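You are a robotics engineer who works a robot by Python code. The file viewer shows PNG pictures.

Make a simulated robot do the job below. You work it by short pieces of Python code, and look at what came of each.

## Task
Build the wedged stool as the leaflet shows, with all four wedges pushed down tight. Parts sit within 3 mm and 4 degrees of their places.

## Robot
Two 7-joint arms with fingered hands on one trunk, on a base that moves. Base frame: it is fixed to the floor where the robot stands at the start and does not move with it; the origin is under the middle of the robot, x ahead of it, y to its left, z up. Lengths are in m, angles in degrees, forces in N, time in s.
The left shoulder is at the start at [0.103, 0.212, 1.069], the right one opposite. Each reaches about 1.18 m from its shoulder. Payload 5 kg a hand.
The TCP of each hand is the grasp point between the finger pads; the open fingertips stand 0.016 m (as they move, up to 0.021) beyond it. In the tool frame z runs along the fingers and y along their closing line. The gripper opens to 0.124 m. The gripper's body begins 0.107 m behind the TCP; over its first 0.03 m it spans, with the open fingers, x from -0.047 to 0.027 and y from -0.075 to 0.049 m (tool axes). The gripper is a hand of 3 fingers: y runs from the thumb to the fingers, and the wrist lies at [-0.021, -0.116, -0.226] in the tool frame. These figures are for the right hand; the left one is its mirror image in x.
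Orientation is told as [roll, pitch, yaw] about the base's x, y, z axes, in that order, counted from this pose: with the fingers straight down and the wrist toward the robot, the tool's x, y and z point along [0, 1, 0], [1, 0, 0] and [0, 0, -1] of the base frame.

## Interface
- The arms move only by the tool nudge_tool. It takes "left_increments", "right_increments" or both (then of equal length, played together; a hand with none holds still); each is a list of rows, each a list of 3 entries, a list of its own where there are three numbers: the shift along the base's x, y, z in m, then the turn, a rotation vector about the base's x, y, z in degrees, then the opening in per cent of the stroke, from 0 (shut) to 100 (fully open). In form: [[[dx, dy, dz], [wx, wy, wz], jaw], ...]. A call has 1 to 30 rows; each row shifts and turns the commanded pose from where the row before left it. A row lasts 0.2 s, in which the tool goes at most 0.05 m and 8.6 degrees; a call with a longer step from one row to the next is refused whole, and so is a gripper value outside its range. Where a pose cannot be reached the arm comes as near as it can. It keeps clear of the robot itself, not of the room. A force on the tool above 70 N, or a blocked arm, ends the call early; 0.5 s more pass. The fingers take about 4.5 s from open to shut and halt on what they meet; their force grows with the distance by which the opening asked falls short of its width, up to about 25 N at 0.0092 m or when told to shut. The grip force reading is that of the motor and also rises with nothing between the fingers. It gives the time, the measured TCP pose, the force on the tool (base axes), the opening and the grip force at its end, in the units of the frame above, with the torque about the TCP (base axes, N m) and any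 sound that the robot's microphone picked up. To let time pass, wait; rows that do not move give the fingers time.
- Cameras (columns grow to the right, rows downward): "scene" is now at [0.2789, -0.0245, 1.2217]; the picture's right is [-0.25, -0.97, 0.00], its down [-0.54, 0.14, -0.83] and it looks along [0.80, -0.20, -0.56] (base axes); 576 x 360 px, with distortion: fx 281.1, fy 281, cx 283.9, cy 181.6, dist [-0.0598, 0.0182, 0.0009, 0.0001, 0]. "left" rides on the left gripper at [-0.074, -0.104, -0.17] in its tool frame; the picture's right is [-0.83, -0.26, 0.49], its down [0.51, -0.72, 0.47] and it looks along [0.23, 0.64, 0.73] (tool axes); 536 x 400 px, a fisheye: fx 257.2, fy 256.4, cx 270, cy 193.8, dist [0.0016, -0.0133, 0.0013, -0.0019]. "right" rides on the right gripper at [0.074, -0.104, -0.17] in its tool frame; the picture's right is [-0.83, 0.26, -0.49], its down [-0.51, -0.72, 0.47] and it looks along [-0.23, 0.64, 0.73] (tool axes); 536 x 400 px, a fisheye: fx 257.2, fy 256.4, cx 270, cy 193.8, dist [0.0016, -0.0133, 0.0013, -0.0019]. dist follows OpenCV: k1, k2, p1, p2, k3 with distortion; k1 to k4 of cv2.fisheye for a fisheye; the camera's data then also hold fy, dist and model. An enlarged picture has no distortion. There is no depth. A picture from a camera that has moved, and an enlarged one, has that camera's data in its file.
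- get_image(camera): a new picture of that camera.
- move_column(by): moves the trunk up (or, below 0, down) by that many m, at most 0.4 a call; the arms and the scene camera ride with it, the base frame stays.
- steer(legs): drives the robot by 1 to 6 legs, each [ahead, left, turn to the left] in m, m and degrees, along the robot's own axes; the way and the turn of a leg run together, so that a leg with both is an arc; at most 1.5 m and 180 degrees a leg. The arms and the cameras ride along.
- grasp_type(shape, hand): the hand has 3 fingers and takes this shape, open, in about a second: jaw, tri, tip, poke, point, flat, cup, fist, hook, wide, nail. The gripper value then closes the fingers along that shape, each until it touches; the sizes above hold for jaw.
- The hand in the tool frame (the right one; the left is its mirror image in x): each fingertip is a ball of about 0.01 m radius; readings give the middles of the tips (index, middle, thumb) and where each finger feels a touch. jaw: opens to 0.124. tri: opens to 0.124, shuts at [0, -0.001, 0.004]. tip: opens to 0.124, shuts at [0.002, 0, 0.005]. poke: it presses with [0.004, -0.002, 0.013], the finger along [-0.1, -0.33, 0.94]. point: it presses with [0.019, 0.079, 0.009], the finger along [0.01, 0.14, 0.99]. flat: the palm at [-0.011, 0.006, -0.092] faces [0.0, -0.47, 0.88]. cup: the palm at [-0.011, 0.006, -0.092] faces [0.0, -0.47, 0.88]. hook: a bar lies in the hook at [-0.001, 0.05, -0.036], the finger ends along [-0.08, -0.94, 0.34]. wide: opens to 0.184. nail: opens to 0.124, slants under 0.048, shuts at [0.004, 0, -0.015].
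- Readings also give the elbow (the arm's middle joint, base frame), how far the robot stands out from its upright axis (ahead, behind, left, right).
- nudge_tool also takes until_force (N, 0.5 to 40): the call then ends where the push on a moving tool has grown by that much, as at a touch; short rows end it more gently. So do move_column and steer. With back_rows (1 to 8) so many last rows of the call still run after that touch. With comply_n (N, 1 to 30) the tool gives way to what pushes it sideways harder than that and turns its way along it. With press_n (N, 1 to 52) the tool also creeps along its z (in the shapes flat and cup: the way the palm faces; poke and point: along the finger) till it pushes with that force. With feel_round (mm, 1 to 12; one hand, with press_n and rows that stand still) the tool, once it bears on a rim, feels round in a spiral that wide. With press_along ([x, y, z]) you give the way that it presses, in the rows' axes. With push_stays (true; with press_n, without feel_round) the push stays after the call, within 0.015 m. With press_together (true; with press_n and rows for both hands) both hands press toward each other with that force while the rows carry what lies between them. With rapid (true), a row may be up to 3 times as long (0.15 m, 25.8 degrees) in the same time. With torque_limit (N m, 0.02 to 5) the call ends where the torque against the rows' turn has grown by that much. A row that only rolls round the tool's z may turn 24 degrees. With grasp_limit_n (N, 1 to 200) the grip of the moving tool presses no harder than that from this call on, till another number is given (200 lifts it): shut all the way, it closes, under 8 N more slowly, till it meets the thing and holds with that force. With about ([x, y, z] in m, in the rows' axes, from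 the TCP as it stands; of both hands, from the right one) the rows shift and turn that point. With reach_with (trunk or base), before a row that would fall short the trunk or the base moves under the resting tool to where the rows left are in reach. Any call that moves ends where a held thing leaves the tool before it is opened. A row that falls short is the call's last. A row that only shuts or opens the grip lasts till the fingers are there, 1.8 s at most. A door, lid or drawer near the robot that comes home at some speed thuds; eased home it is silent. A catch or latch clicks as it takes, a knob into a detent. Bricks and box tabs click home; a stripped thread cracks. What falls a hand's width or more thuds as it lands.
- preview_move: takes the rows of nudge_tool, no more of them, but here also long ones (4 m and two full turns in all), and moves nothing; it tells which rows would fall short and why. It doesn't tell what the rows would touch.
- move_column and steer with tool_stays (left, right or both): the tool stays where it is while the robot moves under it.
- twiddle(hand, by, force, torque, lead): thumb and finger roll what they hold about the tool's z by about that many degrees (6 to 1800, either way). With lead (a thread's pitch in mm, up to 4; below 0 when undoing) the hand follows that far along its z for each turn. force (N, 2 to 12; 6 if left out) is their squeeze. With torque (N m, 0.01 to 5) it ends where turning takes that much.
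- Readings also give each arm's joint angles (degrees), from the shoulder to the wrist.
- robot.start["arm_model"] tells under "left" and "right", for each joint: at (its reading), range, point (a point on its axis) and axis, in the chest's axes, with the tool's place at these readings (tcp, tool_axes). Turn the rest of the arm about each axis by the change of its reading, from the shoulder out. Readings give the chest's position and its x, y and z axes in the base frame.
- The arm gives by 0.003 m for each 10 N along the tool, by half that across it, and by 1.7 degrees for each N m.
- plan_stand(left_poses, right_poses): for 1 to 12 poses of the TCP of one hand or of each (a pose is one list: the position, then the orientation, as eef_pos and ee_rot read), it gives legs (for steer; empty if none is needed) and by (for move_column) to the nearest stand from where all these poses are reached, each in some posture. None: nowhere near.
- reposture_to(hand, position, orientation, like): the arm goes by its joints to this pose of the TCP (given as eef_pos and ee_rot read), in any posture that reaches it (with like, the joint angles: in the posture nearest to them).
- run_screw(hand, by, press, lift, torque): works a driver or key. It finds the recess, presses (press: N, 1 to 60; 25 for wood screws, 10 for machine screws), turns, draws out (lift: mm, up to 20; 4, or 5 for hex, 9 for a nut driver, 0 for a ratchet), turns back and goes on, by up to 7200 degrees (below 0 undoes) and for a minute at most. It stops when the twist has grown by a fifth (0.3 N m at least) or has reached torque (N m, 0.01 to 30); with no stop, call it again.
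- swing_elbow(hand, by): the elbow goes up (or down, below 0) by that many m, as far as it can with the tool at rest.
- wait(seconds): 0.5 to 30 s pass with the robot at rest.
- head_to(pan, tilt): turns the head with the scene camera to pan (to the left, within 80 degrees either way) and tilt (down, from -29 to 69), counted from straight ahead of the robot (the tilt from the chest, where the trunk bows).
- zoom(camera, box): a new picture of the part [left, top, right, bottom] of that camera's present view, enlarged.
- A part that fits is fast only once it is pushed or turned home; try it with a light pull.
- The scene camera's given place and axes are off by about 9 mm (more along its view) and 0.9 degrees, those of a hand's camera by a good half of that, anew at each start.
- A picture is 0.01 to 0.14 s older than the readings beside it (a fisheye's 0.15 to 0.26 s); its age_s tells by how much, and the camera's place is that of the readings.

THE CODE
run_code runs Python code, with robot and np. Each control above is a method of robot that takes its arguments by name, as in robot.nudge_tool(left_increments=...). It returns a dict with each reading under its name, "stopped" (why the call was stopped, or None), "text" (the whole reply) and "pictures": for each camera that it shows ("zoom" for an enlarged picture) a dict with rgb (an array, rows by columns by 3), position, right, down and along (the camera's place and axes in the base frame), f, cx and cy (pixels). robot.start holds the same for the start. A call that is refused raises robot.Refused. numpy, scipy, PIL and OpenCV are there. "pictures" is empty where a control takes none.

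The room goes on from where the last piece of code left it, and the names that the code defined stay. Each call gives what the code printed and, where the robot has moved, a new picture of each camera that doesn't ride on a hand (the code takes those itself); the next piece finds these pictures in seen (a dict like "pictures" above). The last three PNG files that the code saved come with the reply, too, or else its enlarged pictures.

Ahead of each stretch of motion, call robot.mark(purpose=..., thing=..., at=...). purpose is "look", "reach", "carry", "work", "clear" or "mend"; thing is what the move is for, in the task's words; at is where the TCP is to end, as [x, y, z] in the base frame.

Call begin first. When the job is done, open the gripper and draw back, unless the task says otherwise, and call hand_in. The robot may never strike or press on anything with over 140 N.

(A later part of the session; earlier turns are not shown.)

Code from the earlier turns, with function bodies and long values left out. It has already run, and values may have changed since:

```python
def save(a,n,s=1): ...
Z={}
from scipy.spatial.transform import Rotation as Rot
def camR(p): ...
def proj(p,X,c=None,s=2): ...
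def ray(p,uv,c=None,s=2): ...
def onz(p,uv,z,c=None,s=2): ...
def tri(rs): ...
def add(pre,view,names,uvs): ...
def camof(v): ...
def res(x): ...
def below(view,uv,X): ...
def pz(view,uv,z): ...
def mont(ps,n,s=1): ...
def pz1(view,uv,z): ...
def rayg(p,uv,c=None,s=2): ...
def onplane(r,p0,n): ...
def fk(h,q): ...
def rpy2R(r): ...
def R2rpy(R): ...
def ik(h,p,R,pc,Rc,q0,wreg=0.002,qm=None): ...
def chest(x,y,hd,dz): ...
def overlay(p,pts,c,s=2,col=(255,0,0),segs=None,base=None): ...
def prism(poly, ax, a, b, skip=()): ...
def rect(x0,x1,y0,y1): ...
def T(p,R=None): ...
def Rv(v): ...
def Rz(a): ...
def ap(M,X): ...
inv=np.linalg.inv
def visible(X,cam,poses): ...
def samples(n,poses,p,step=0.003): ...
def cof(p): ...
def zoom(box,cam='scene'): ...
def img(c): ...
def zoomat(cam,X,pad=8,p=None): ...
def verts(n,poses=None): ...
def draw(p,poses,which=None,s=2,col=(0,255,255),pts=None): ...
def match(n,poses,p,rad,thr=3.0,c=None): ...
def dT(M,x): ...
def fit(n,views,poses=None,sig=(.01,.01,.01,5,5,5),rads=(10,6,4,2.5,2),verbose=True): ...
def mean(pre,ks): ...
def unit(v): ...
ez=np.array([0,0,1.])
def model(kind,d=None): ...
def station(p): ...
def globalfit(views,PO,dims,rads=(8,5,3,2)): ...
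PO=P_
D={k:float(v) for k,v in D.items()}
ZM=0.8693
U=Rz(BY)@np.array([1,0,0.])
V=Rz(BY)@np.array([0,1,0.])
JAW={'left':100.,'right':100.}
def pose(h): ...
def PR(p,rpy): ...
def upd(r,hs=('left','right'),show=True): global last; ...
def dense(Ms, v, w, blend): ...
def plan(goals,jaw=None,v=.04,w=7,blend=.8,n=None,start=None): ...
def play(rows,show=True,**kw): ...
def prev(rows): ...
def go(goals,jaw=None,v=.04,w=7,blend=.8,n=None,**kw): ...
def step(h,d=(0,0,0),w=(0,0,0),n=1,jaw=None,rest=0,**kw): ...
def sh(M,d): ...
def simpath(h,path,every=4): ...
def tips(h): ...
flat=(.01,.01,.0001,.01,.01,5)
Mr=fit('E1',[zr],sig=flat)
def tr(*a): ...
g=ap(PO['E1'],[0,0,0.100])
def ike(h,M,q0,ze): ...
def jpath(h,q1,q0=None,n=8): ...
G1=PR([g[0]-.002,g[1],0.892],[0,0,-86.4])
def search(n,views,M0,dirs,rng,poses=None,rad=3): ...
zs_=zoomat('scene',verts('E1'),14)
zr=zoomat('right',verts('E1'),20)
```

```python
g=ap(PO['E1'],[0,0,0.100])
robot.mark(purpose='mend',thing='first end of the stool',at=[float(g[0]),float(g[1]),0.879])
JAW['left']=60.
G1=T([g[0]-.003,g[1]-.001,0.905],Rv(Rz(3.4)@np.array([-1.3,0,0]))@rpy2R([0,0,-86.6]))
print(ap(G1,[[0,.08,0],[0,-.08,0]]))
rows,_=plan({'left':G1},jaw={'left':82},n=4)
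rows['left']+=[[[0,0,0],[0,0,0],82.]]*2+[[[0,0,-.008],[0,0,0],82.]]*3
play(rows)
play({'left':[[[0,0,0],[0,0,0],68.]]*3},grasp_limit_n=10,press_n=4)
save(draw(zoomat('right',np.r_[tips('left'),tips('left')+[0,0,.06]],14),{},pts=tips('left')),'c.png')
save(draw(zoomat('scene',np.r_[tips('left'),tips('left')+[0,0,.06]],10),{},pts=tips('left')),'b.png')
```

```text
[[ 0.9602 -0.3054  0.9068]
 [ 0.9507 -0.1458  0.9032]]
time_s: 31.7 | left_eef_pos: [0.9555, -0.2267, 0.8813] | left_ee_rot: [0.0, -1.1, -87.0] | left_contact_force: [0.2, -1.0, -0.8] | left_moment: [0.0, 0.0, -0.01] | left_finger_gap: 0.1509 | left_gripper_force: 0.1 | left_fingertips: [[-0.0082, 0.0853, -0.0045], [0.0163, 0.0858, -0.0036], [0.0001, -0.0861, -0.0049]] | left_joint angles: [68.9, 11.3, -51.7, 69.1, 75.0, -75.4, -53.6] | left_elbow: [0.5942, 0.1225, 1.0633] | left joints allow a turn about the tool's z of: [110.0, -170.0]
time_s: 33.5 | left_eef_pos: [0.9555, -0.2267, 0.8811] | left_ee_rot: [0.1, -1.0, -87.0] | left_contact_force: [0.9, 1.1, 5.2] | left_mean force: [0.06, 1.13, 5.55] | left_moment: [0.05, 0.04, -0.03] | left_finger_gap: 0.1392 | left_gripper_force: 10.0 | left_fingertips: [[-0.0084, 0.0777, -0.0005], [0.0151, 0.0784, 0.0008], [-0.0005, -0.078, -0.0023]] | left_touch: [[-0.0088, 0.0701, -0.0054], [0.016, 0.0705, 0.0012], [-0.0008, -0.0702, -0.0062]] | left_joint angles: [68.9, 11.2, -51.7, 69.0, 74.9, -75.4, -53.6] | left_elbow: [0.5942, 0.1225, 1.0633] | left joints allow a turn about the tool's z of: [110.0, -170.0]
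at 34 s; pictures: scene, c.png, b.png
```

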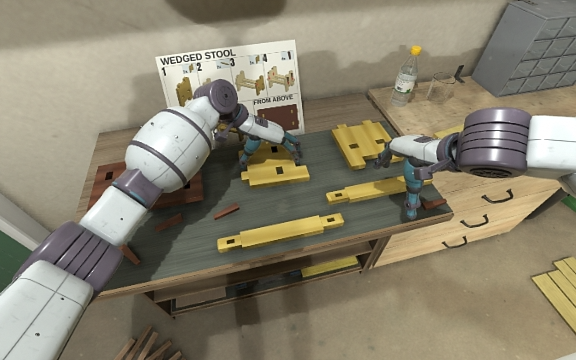

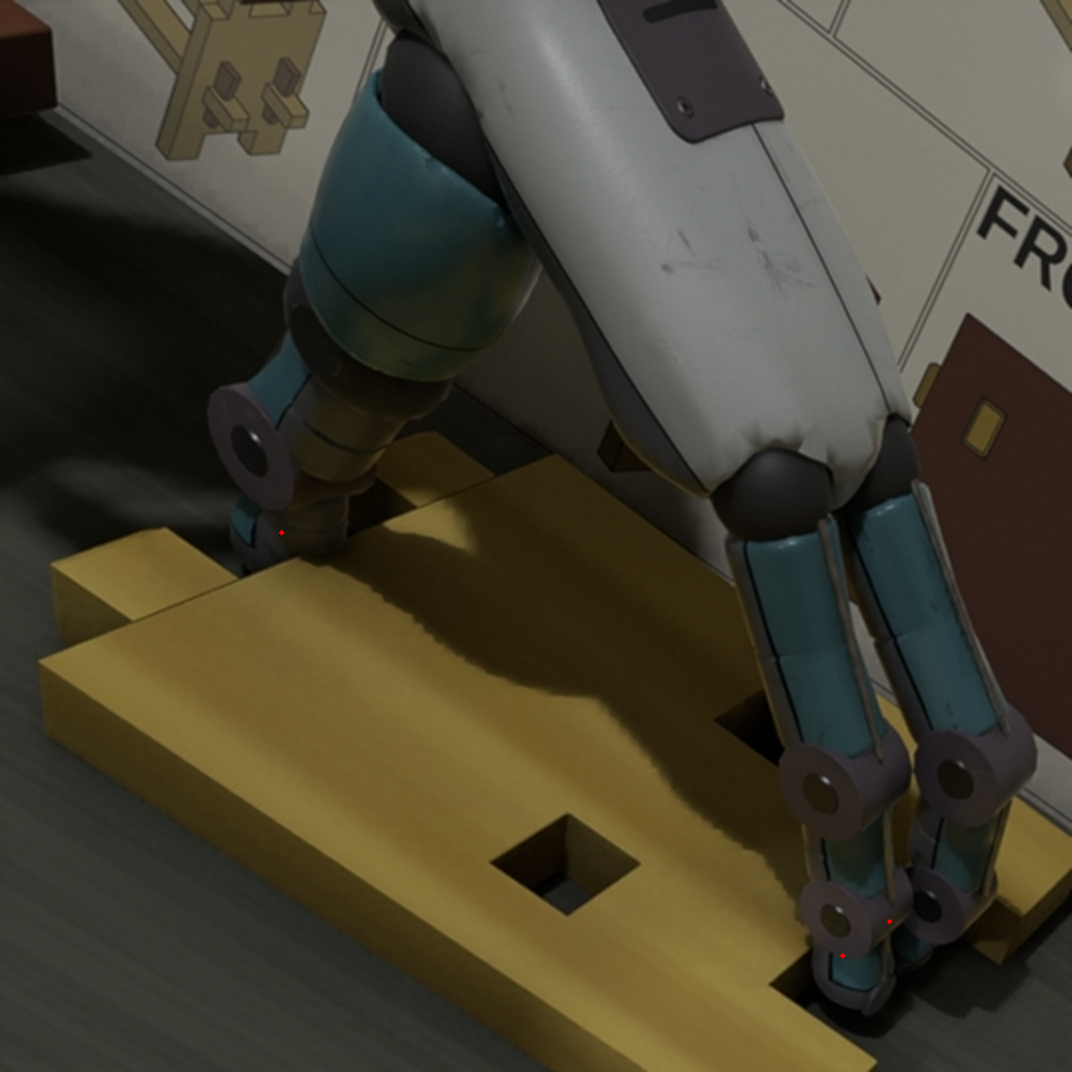

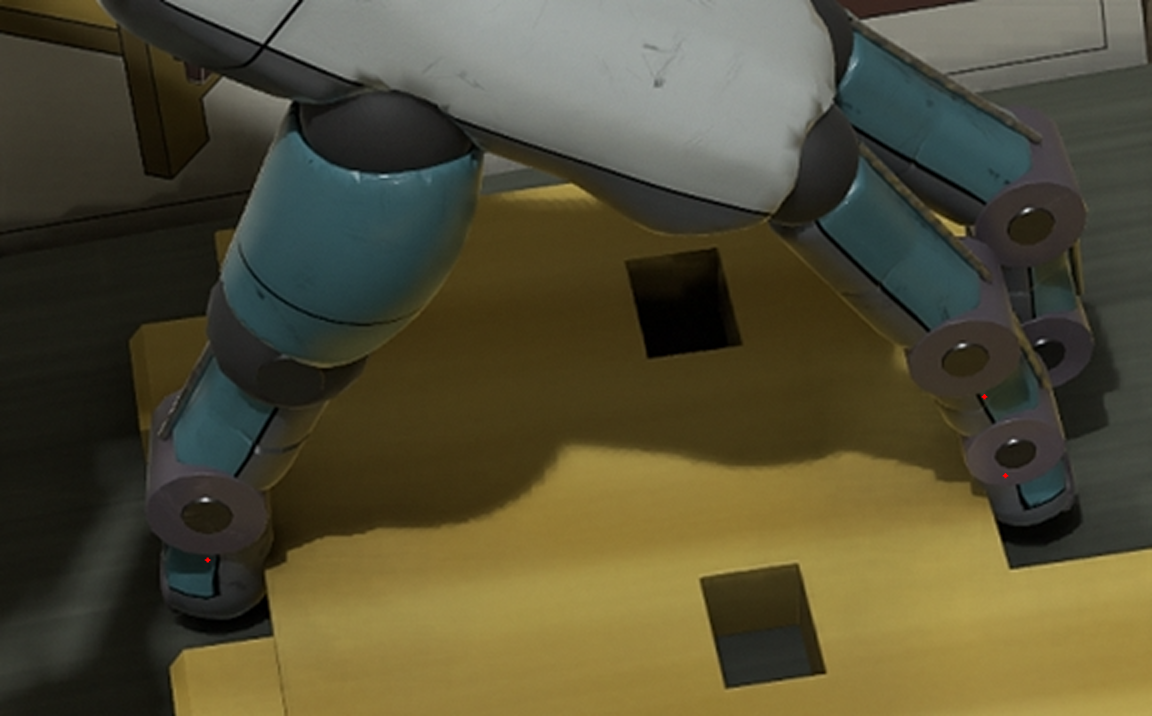

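```python
robot.mark(purpose='carry',thing='first end of the stool',at=[0.85,-0.20,0.969])
H0=pose('left')
step('left',[0,0,.012],n=4,rest=2)
PO['E1']=sh(PO['E1'],[0,-.002,.010])
zs_=zoomat('scene',verts('E1'),10); zr=zoomat('right',verts('E1'),10)
PO['E1']=fit('E1',[zs_,zr],rads=(14,10,6,4,2.5,2))
save(draw(zs_,PO,['E1'],pts=tips('left')),'b.png');save(draw(zr,PO,['E1'],pts=tips('left')),'c.png')
print(inv(pose('left'))@PO['E1'])
```

```text
time_s: 34.9 | left_eef_pos: [0.9557, -0.2273, 0.8924] | left_ee_rot: [0.1, -1.1, -87.0] | left_contact_force: [-0.5, -0.5, -1.9] | left_mean force: [-0.32, -0.43, -2.1] | left_moment: [0.04, 0.01, -0.01] | left_finger_gap: 0.1387 | left_gripper_force: 8.9 | left_fingertips: [[-0.0082, 0.0783, 0.0001], [0.0151, 0.0784, 0.0008], [0.0, -0.0783, -0.0007]] | left_touch: [[-0.0092, 0.0698, -0.0053], [0.0159, 0.0697, 0.0011], [-0.0001, -0.0693, -0.006]] | left_joint angles: [69.3, 11.3, -51.5, 69.8, 75.0, -76.0, -52.8] | left_elbow: [0.5984, 0.1277, 1.0619] | left joints allow a turn about the tool's z of: [110.0, -170.0]
E1 d mm [ 1.1 -3.7 -0.6] deg [-0.23  0.06  0.15] n [306, 373] med 0.29
[[ 0.9999 -0.003  -0.0101  0.0044]
 [-0.0101 -0.0153 -0.9998  0.103 ]
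 [ 0.0029  0.9999 -0.0153  0.007 ]
 [ 0.      0.      0.      1.    ]]
at 35 s; pictures: scene, b.png, c.png
```

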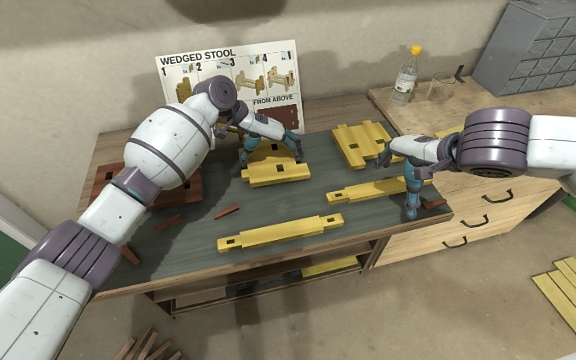

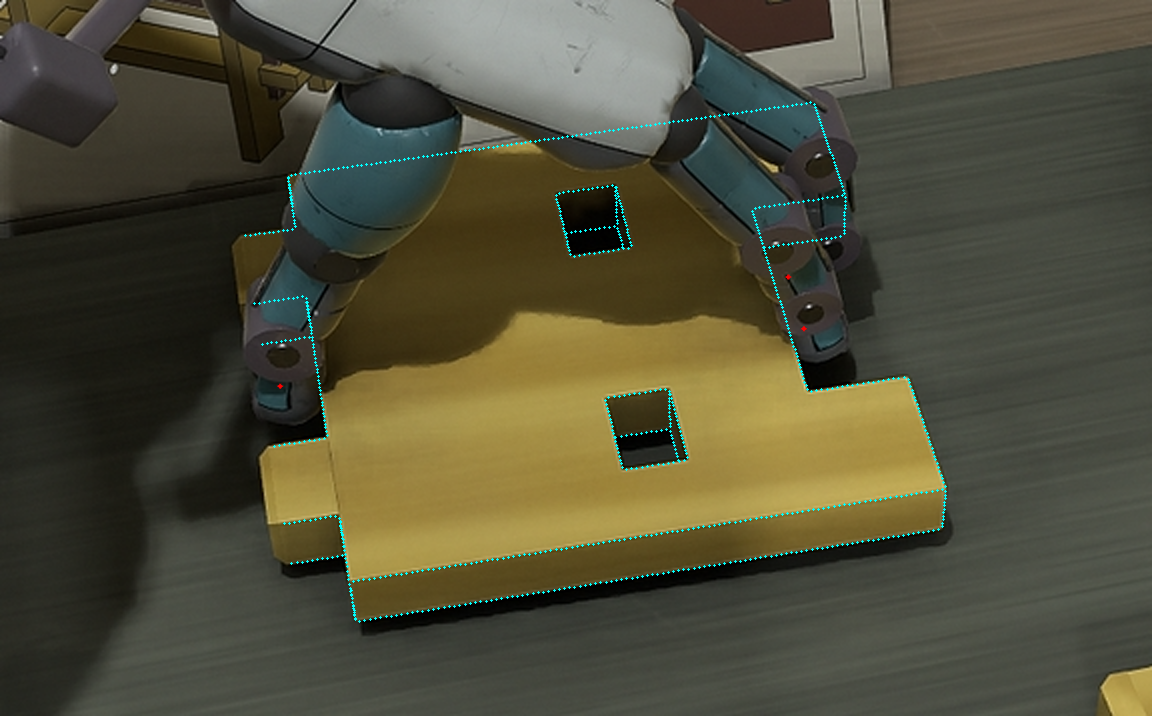

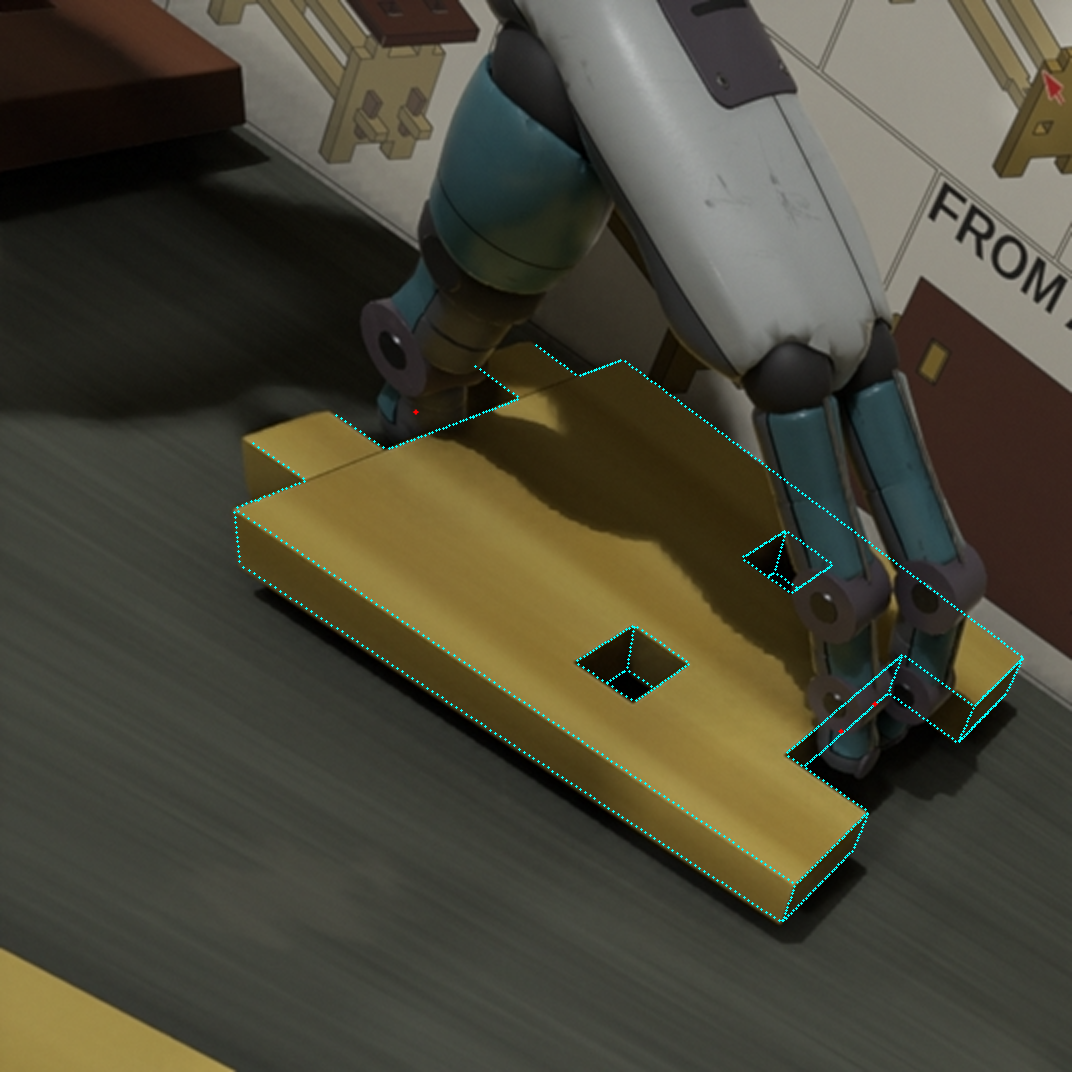

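```python
zl=zoomat('left',verts('E1'),10); Ml=fit('E1',[zl]); GE=inv(pose('left'))@Ml; print(GE)
E1T=T([0.85,-0.20,ZM],np.c_[-U,-V,ez]); H1=E1T@inv(GE); H0=pose('left')
ax=Rot.from_matrix(H1[:3,:3]@H0[:3,:3].T).as_rotvec(degrees=True)
if ax[2]<0: ax=ax*(1-360/np.linalg.norm(ax))
way=[]; VE=model('E')[0].reshape(-1,3)
for s in np.linspace(0,1,9):
    M=T(H0[:3,3]+(H1[:3,3]-H0[:3,3])*min(1,.08+s*1.4),Rv(ax*s)@H0[:3,:3]); X=ap(M@GE,VE)
    M[2,3]+=ZM+(.015 if s==1 else .032)-X[:,2].min(); way.append(M); X=ap(M@GE,VE); print(M[:3,3],X.min(0),X.max(0))
rows,path=plan({'left':way},v=.03,w=7.2,blend=1.5); print(len(rows['left'])); prev(rows); simpath('left',path['left'],6)
```

```text
E1 d mm [-2.2  2.4 -0.4] deg [0.03 0.08 0.03] n [244] med 0.13
[[ 0.9999 -0.0043 -0.0107  0.0023]
 [-0.0108 -0.0158 -0.9998  0.1005]
 [ 0.0041  0.9999 -0.0159  0.0074]
 [ 0.      0.      0.      1.    ]]
[ 0.9473 -0.2246  0.9162] [ 0.8592 -0.3304  0.9013] [ 1.0399 -0.1351  0.9196]
[ 0.9289 -0.2188  0.9421] [ 0.8261 -0.3422  0.9013] [ 1.0414 -0.1176  0.9702]
[ 0.9105 -0.213   0.9713] [ 0.8086 -0.3436  0.9013] [ 1.026  -0.1089  1.0259]
[ 0.8922 -0.2072  0.9987] [ 0.8031 -0.3335  0.9013] [ 0.9934 -0.1036  1.0771]
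[ 0.8738 -0.2014  1.02  ] [ 0.7964 -0.3126  0.9013] [ 0.9559 -0.109   1.1159]
[ 0.8554 -0.1956  1.032 ] [ 0.7615 -0.2832  0.9013] [ 0.9624 -0.1232  1.1361]
[ 0.8507 -0.1941  1.0328] [ 0.7441 -0.2534  0.9013] [ 0.9666 -0.1475  1.1361]
[ 0.8507 -0.1941  1.0222] [ 0.7473 -0.2245  0.9013] [ 0.9582 -0.1752  1.121 ]
[ 0.8507 -0.1941  0.985 ] [ 0.7644 -0.2175  0.8843] [ 0.9356 -0.1825  1.0708]
29
preview: every row is in reach
left fingertips at the last pose, as now bent (base frame): [[0.859, -0.191, 0.906], [0.835, -0.194, 0.906], [0.851, -0.194, 1.062]]
0 [ 69.  11. -51.  70.  75. -76. -53.] 0.0 elbow [0.6  0.13 1.06] wrist [ 0.97 -0.11  1.12]
6 [ 70.  13. -48.  73.  78. -82. -24.] 0.0 elbow [0.6  0.14 1.07] wrist [ 0.97 -0.08  1.16]
12 [ 67.  16. -42.  79.  82. -87.  17.] 0.0 elbow [0.58 0.17 1.06] wrist [ 0.95 -0.03  1.17]
18 [ 60.  22. -37.  90.  85. -86.  61.] 0.0 elbow [0.53 0.21 1.02] wrist [0.9  0.02 1.17]
24 [ 52.  24. -33.  98.  82. -82. 103.] 0.0 elbow [0.47 0.22 0.99] wrist [0.84 0.03 1.14]
29 [ 45.  24. -32. 102.  77. -78. 131.] 0.0 elbow [0.44 0.22 0.96] wrist [0.81 0.03 1.1 ]
at 35 s; pictures: scene, 164_zoom.png
```

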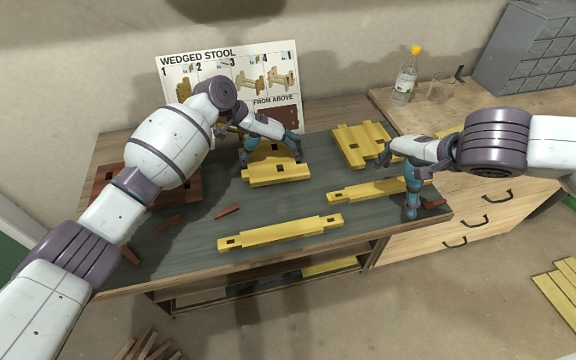

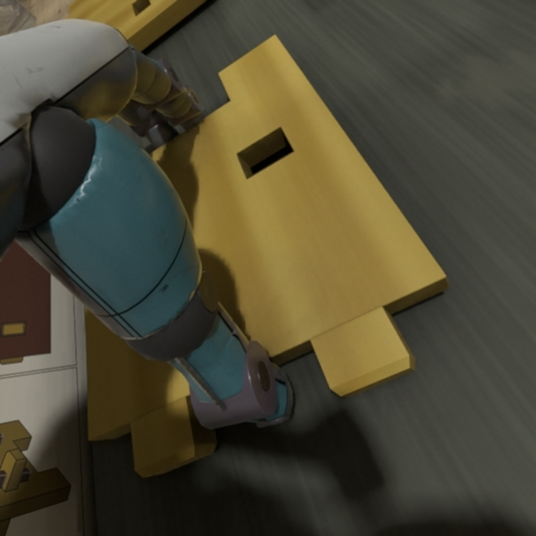

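```python
r=play(rows)
if not r['stopped']:
    step('left',[0,0,-.020],n=5,until_force=4)
PO['E1']=pose('left')@GE
zs_=zoomat('scene',verts('E1'),14); zr=zoomat('right',verts('E1'),10)
PO['E1']=fit('E1',[zs_,zr],rads=(14,10,6,4,2.5,2)); print(PO['E1'])
save(draw(zs_,PO,['E1'],pts=tips('left')),'b.png');save(draw(zr,PO,['E1'],pts=tips('left')),'c.png')
```

```text
time_s: 41.2 | left_eef_pos: [0.8505, -0.1931, 0.9853] | left_ee_rot: [-11.8, 88.8, 84.1] | left_contact_force: [-0.4, 0.8, -2.6] | left_moment: [0.0, 0.05, -0.02] | left_finger_gap: 0.1388 | left_gripper_force: 9.8 | left_fingertips: [[-0.009, 0.0783, -0.0001], [0.0151, 0.0784, 0.0008], [0.0007, -0.0778, -0.0025]] | left_touch: [[-0.0093, 0.0705, -0.0057], [0.0162, 0.0699, 0.0002], [0.0001, -0.0695, -0.0057]] | left_joint angles: [45.3, 23.9, -31.3, 102.3, 76.9, -79.2, 130.9] | left_elbow: [0.4352, 0.2213, 0.9563] | left joints allow a turn about the tool's z of: [80.0, -100.0]
time_s: 42.8 | left_eef_pos: [0.851, -0.193, 0.9696] | left_ee_rot: [-15.3, 88.8, 80.5] | left_contact_force: [0.3, 0.1, -1.6] | left_moment: [-0.04, 0.02, 0.03] | left_finger_gap: 0.1389 | left_gripper_force: 9.9 | left_fingertips: [[-0.0085, 0.0769, -0.0003], [0.0151, 0.0784, 0.0008], [-0.0002, -0.0796, -0.0019]] | left_touch: [[-0.0086, 0.0697, -0.004], [0.0157, 0.0687, -0.0004], [0.0002, -0.07, -0.0059]] | left_joint angles: [44.5, 23.8, -31.5, 101.4, 76.6, -78.4, 129.4] | left_elbow: [0.4289, 0.219, 0.9557] | left joints allow a turn about the tool's z of: [80.0, -70.0] | stopped in row 5 (left hand): the force on the tool changed by as much as was asked; the commanded pose now lies on the row's line, as far along as the tool got
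STOPPED stopped in row 5 (left hand): the force on the tool changed by as much as was asked; the commanded pose now lies on the row's line, as far along as the tool got
E1 d mm [-3.1 -0.  -0. ] deg [-0.15 -0.4  -1.01] n [380, 425] med 0.3
[[-0.9961  0.0878 -0.0015  0.8466]
 [-0.0878 -0.9961 -0.0012 -0.1985]
 [-0.0016 -0.0011  1.      0.8689]
 [ 0.      0.      0.      1.    ]]
at 43 s; pictures: scene, b.png, c.png
```

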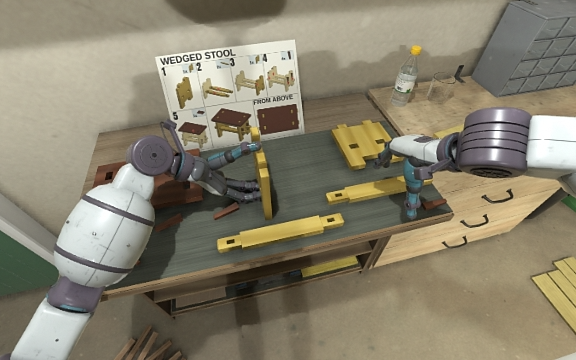

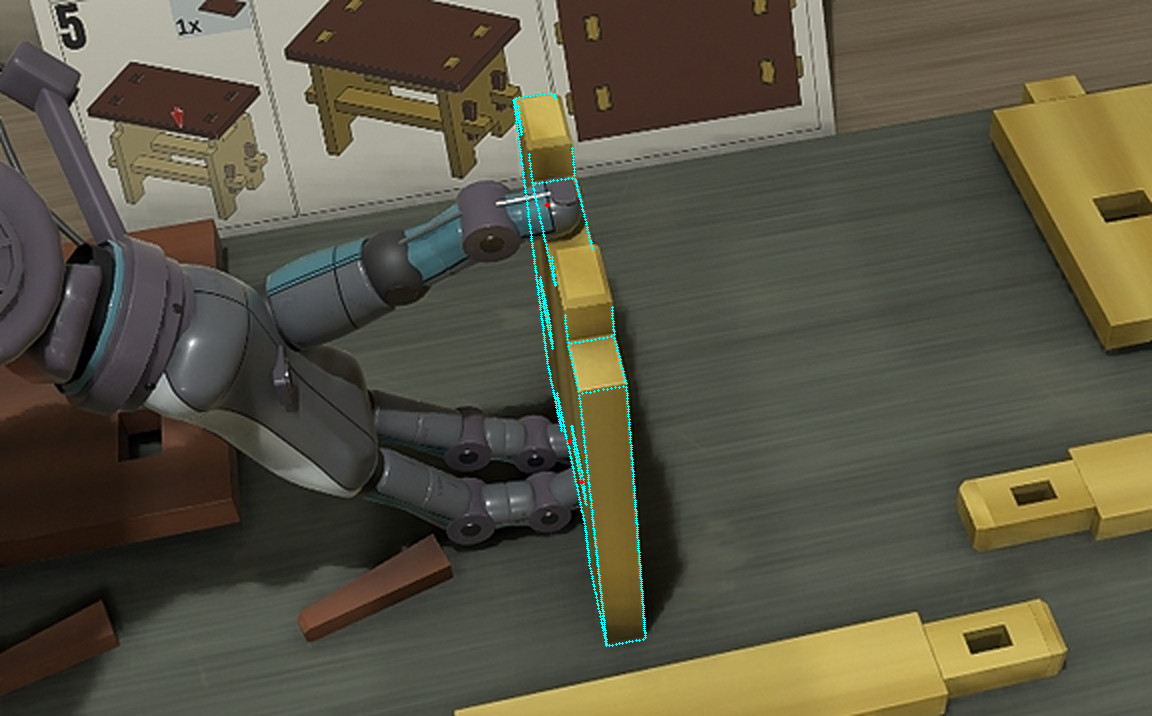

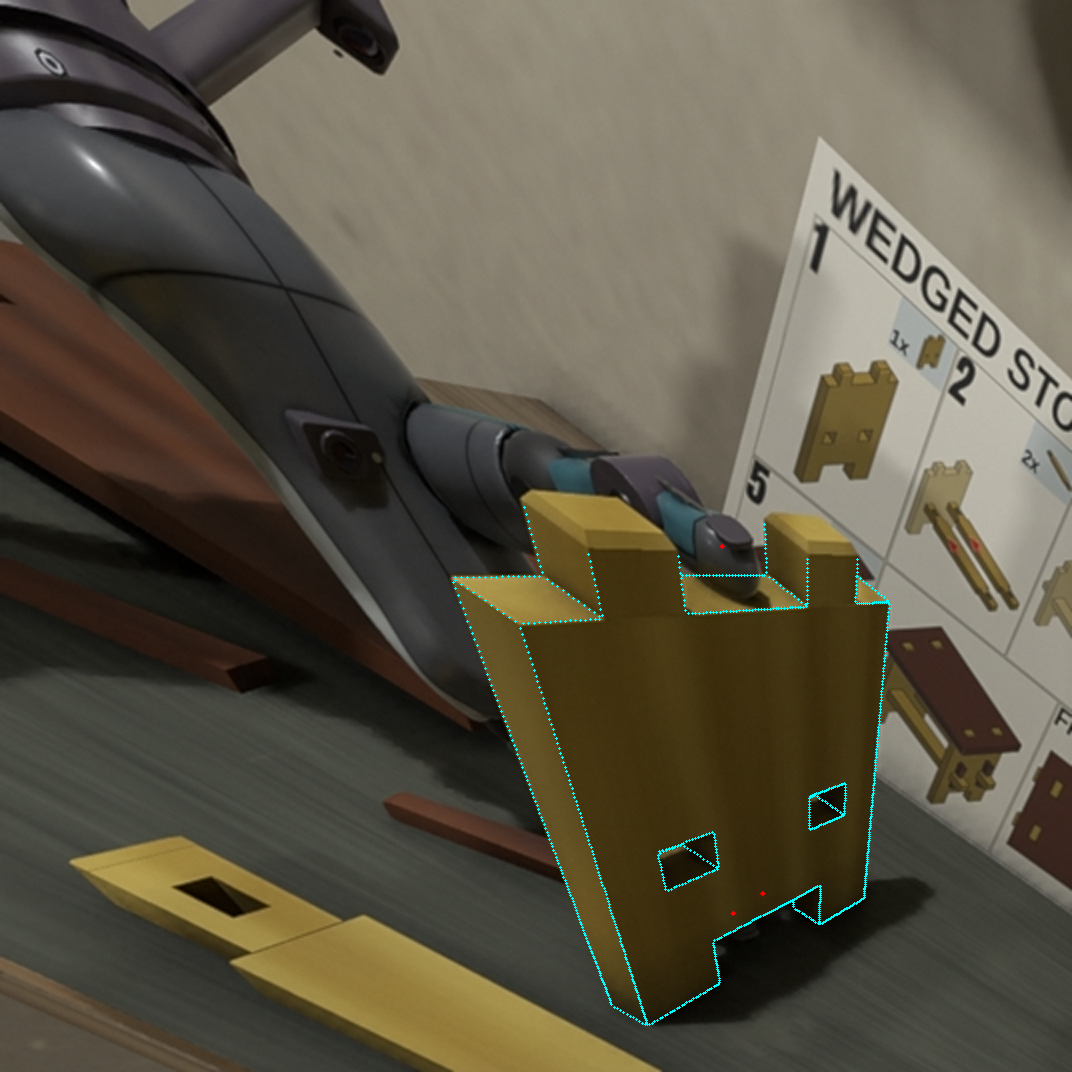

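```python
step('left',[0,0,-.002],n=1,rest=2)
RO=0.033
gr=ap(PO['R1'],[0,-RO,0])
robot.mark(purpose='reach',thing='first rail',at=[float(gr[0]),float(gr[1]),0.886])
PR1=PR([gr[0],gr[1],0.915],[0,0,6.26])
go({'right':[sh(PR1,[0,-.03,.03]),PR1]},jaw={'right':52})
zs_=zoomat('scene',verts('R1'),14); zr=zoomat('right',ap(PO['R1'],[[0,.16,0],[0,-.05,0]]),20)
fit('R1',[zs_],sig=flat);M=fit('R1',[zr],sig=flat)
save(draw(zs_,PO,pts=tips('right')),'b.png');save(draw(img('right'),PO,pts=tips('right')),'c.png')
```

```text
time_s: 43.4 | left_eef_pos: [0.8513, -0.193, 0.9692] | left_ee_rot: [-18.3, 88.8, 77.5] | left_contact_force: [-1.5, 1.6, 4.3] | left_mean force: [-1.82, 0.93, 3.57] | left_moment: [0.01, -0.03, -0.02] | left_finger_gap: 0.1389 | left_gripper_force: 10.2 | left_fingertips: [[-0.0077, 0.0773, 0.0001], [0.0151, 0.0784, 0.0008], [-0.0002, -0.0796, -0.0019]] | left_touch: [[-0.0094, 0.0696, -0.0044], [0.0171, 0.0688, -0.0004], [-0.0003, -0.0712, -0.0061]] | left_joint angles: [44.5, 23.7, -31.5, 101.2, 76.7, -78.3, 129.2] | left_elbow: [0.4314, 0.2165, 0.9545] | left joints allow a turn about the tool's z of: [80.0, -70.0]
time_s: 45.7 | right_eef_pos: [0.7201, -0.2675, 0.9157] | right_ee_rot: [0.1, 0.1, 6.1] | right_contact_force: [-0.2, -0.2, -0.2] | right_moment: [0.0, 0.01, -0.04] | right_finger_gap: 0.0634 | right_gripper_force: 0.1 | right_fingertips: [[0.0082, 0.0412, 0.0048], [-0.0147, 0.0426, 0.0052], [0.0008, -0.0424, 0.0038]] | right_joint angles: [-60.3, 137.7, 43.3, 136.5, 27.4, -68.4, 115.9] | right_elbow: [0.6606, -0.6671, 1.3887] | right joints allow a turn about the tool's z of: [40.0, -180.0]
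R1 d mm [ 0.1  0.1 -0. ] deg [-0.  0.  0.] n [242] med 0.13
R1 d mm [-0.6  0.5  0. ] deg [ 0.   -0.   -0.07] n [253] med 0.16
at 46 s; pictures: scene, b.png, c.png
```

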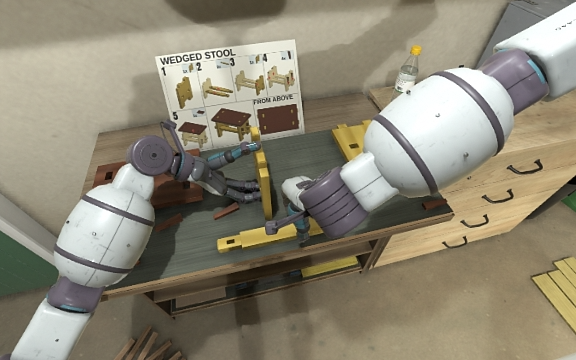

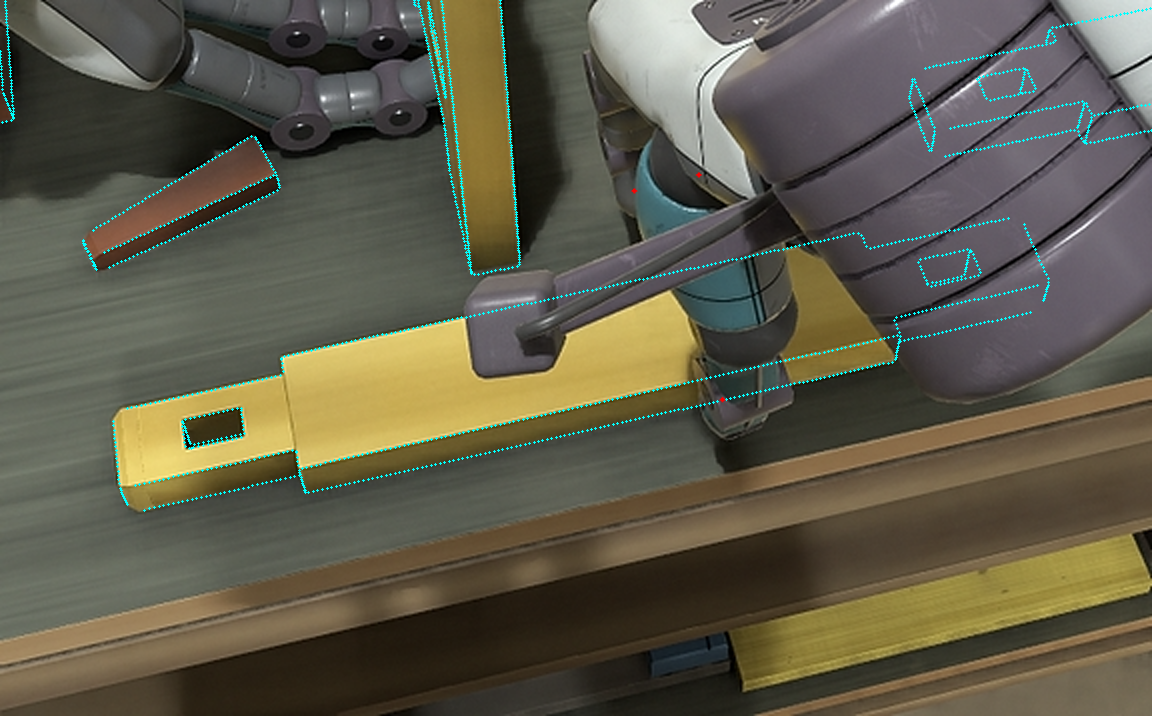

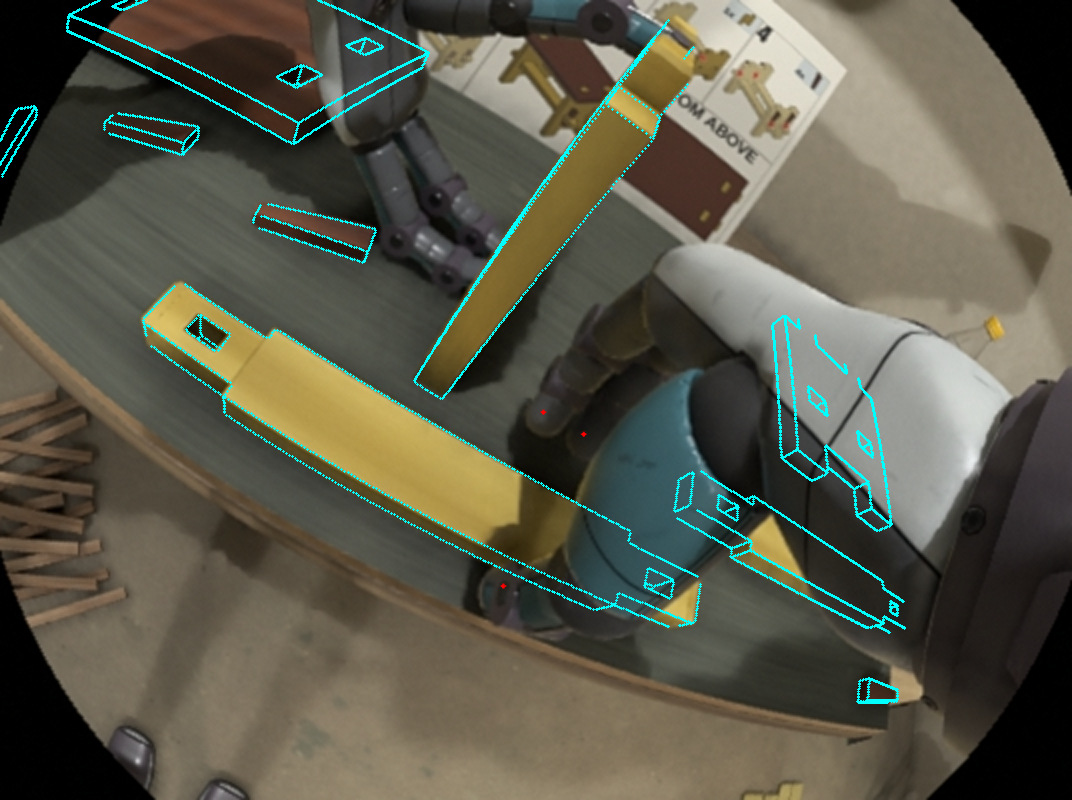

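```python
PO['R1']=M; gr=ap(PO['R1'],[0,-RO,0])
rows,_=plan({'right':PR([gr[0],gr[1],0.8855],[0,0,6.2])},jaw={'right':45},v=.02)
rows['right']+=[[[0,0,0],[0,0,0],20.]]
play(rows,grasp_limit_n=20)
GR1=inv(pose('right'))@PO['R1']; print(GR1)
def railpose(E,side,gap):
    # side +1: far hole; gap: shoulder to the end's inner face
    return E@T([-side*D['hx'],D['t']/2+gap+D['rl'],D['hz']],Rz(180))
Hpre=railpose(PO['E1'],1,D['tn']+.012)@inv(GR1); Hin=railpose(PO['E1'],1,0)@inv(GR1)
print(Hpre[:3,3],R2rpy(Hpre[:3,:3]))
H0=pose('right')
way=[sh(H0,[0,-.02,.04]),T([.765,-.43,.965],Hpre[:3,:3]),T([.86,-.425,.96],Hpre[:3,:3]),Hpre]
rows,path=plan({'right':way}); prev(rows)
print(np.array([ap(M@GR1,[0,.157,0]) for M in path]))
prev(plan({'right':way+[Hin]})[0])
```

```text
time_s: 47.9 | right_eef_pos: [0.7215, -0.266, 0.8855] | right_ee_rot: [0.2, 0.0, 6.1] | right_contact_force: [0.8, -1.2, 2.2] | right_moment: [0.03, 0.02, -0.01] | right_finger_gap: 0.039 | right_gripper_force: 20.4 | right_fingertips: [[0.0074, 0.0279, 0.0034], [-0.0158, 0.0285, 0.0042], [-0.0004, -0.0291, 0.0037]] | right_touch: [[0.0092, 0.0222, 0.0058], [-0.0159, 0.0216, 0.003], [0.0009, -0.0206, 0.0049]] | right_joint angles: [-63.9, 138.7, 42.8, 134.4, 23.9, -68.3, 117.5] | right_elbow: [0.6668, -0.6555, 1.3669] | right joints allow a turn about the tool's z of: [20.0, -160.0]
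[[ 0.0016  1.      0.0035  0.0323]
 [ 1.     -0.0016 -0.     -0.0017]
 [ 0.      0.0035 -1.      0.0076]
 [ 0.      0.      0.      1.    ]]
[ 0.9114 -0.4039  0.9552] [ 0.2621 -0.0924  4.9502]
preview: every row is in reach
right fingertips at the last pose, as now bent (base frame): [[0.939, -0.395, 0.951], [0.941, -0.419, 0.951], [0.883, -0.408, 0.952]]
Traceback (most recent call last):
  File "code39", line 15, in <module>
    print(np.array([ap(M@GR1,[0,.157,0]) for M in path]))
                       ~^~~~
numpy._core._exceptions._UFuncNoLoopError: ufunc 'matmul' did not contain a loop with signature matching types (dtype('<U5'), dtype('float64')) -> None
at 48 s; pictures: scene
```

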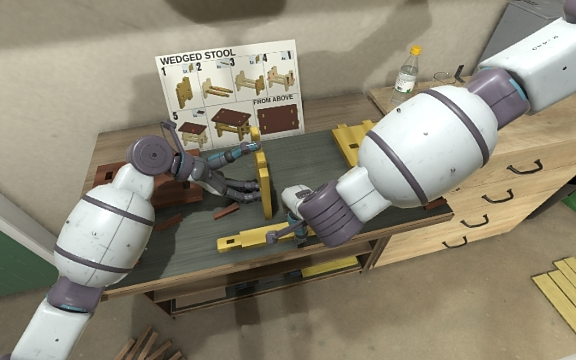

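```python
def cloud(kind,st=.004):
    E,_=model(kind); return np.concatenate([a+(b-a)*np.linspace(0,1,max(2,int(np.linalg.norm(b-a)/st)))[:,None] for a,b in E])
def dist(X,n,poses=None):
    x=ap(inv((poses or PO)[n]),X); return min(np.linalg.norm(np.maximum(0,np.maximum(lo-x,x-hi)),axis=1).min() for lo,hi in model(n[0])[1])
way=[sh(H0,[0,-.02,.04]),T([.735,-.445,.96],Hpre[:3,:3]),T([.86,-.43,.96],Hpre[:3,:3]),Hpre]
rows,path=plan({'right':way})
cl=[dist(ap(M@GR1,cloud('R')),'E1') for M in path['right']]; print(np.round(cl,3))
prev(plan({'right':way+[Hin]})[0])
robot.mark(purpose='carry',thing='first rail',at=[float(x) for x in Hin[:3,3]])
if min(cl)>.011:
    rows['right']+=[[[0,0,0],[0,0,0],20.]]
    play(rows)
    PO['R1']=pose('right')@GR1
    zr=zoomat('right',np.r_[verts('E1'),ap(PO['R1'],[[0,0,0]])],10); zs_=zoomat('scene',np.r_[verts('E1'),ap(PO['R1'],[[0,0,0]])],5)
    zr2=zoomat('right',ap(PO['R1'],[[0,.18,0],[0,.09,0]]),20)
    PO['R1']=fit('R1',[zr,zr2,zs_]);PO['E1']=fit('E1',[zr,zr2,zs_])
    save(draw(zr,PO,['E1','R1']),'a.png');save(draw(zr2,PO,['E1','R1']),'b.png');save(draw(zs_,PO,['E1','R1']),'c.png')
```

```text
[0.027 0.028 0.029 0.029 0.03  0.036 0.044 0.038 0.035 0.034 0.026 0.017 0.012]
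preview: every row is in reach
right fingertips at the last pose, as now bent (base frame): [[0.933, -0.327, 0.951], [0.935, -0.35, 0.951], [0.877, -0.34, 0.952]]
time_s: 51.1 | right_eef_pos: [0.9108, -0.406, 0.9553] | right_ee_rot: [-0.1, -0.2, 5.4] | right_contact_force: [0.1, -0.2, -0.3] | right_moment: [-0.07, -0.01, 0.01] | right_finger_gap: 0.0382 | right_gripper_force: 20.6 | right_fingertips: [[0.0086, 0.0268, 0.0034], [-0.0158, 0.0285, 0.0042], [-0.0004, -0.0291, 0.0037]] | right_touch: [[0.0076, 0.021, 0.0046], [-0.0156, 0.0211, 0.0044], [-0.0005, -0.021, 0.0031]] | right_joint angles: [-45.7, 130.5, 32.3, 114.4, 42.1, -39.6, 92.9] | right_elbow: [0.5981, -0.7185, 1.4586] | right joints allow a turn about the tool's z of: [120.0, -360.0]
R1 d mm [-3.3 -0.8  5. ] deg [-1.51  0.19 -0.59] n [301, 127, 314] med 0.4
E1 d mm [-1.1 -0.5  0. ] deg [-0.15  0.15  0.08] n [248, 100, 372] med 0.34
at 51 s; pictures: scene, a.png, b.png, c.png
```

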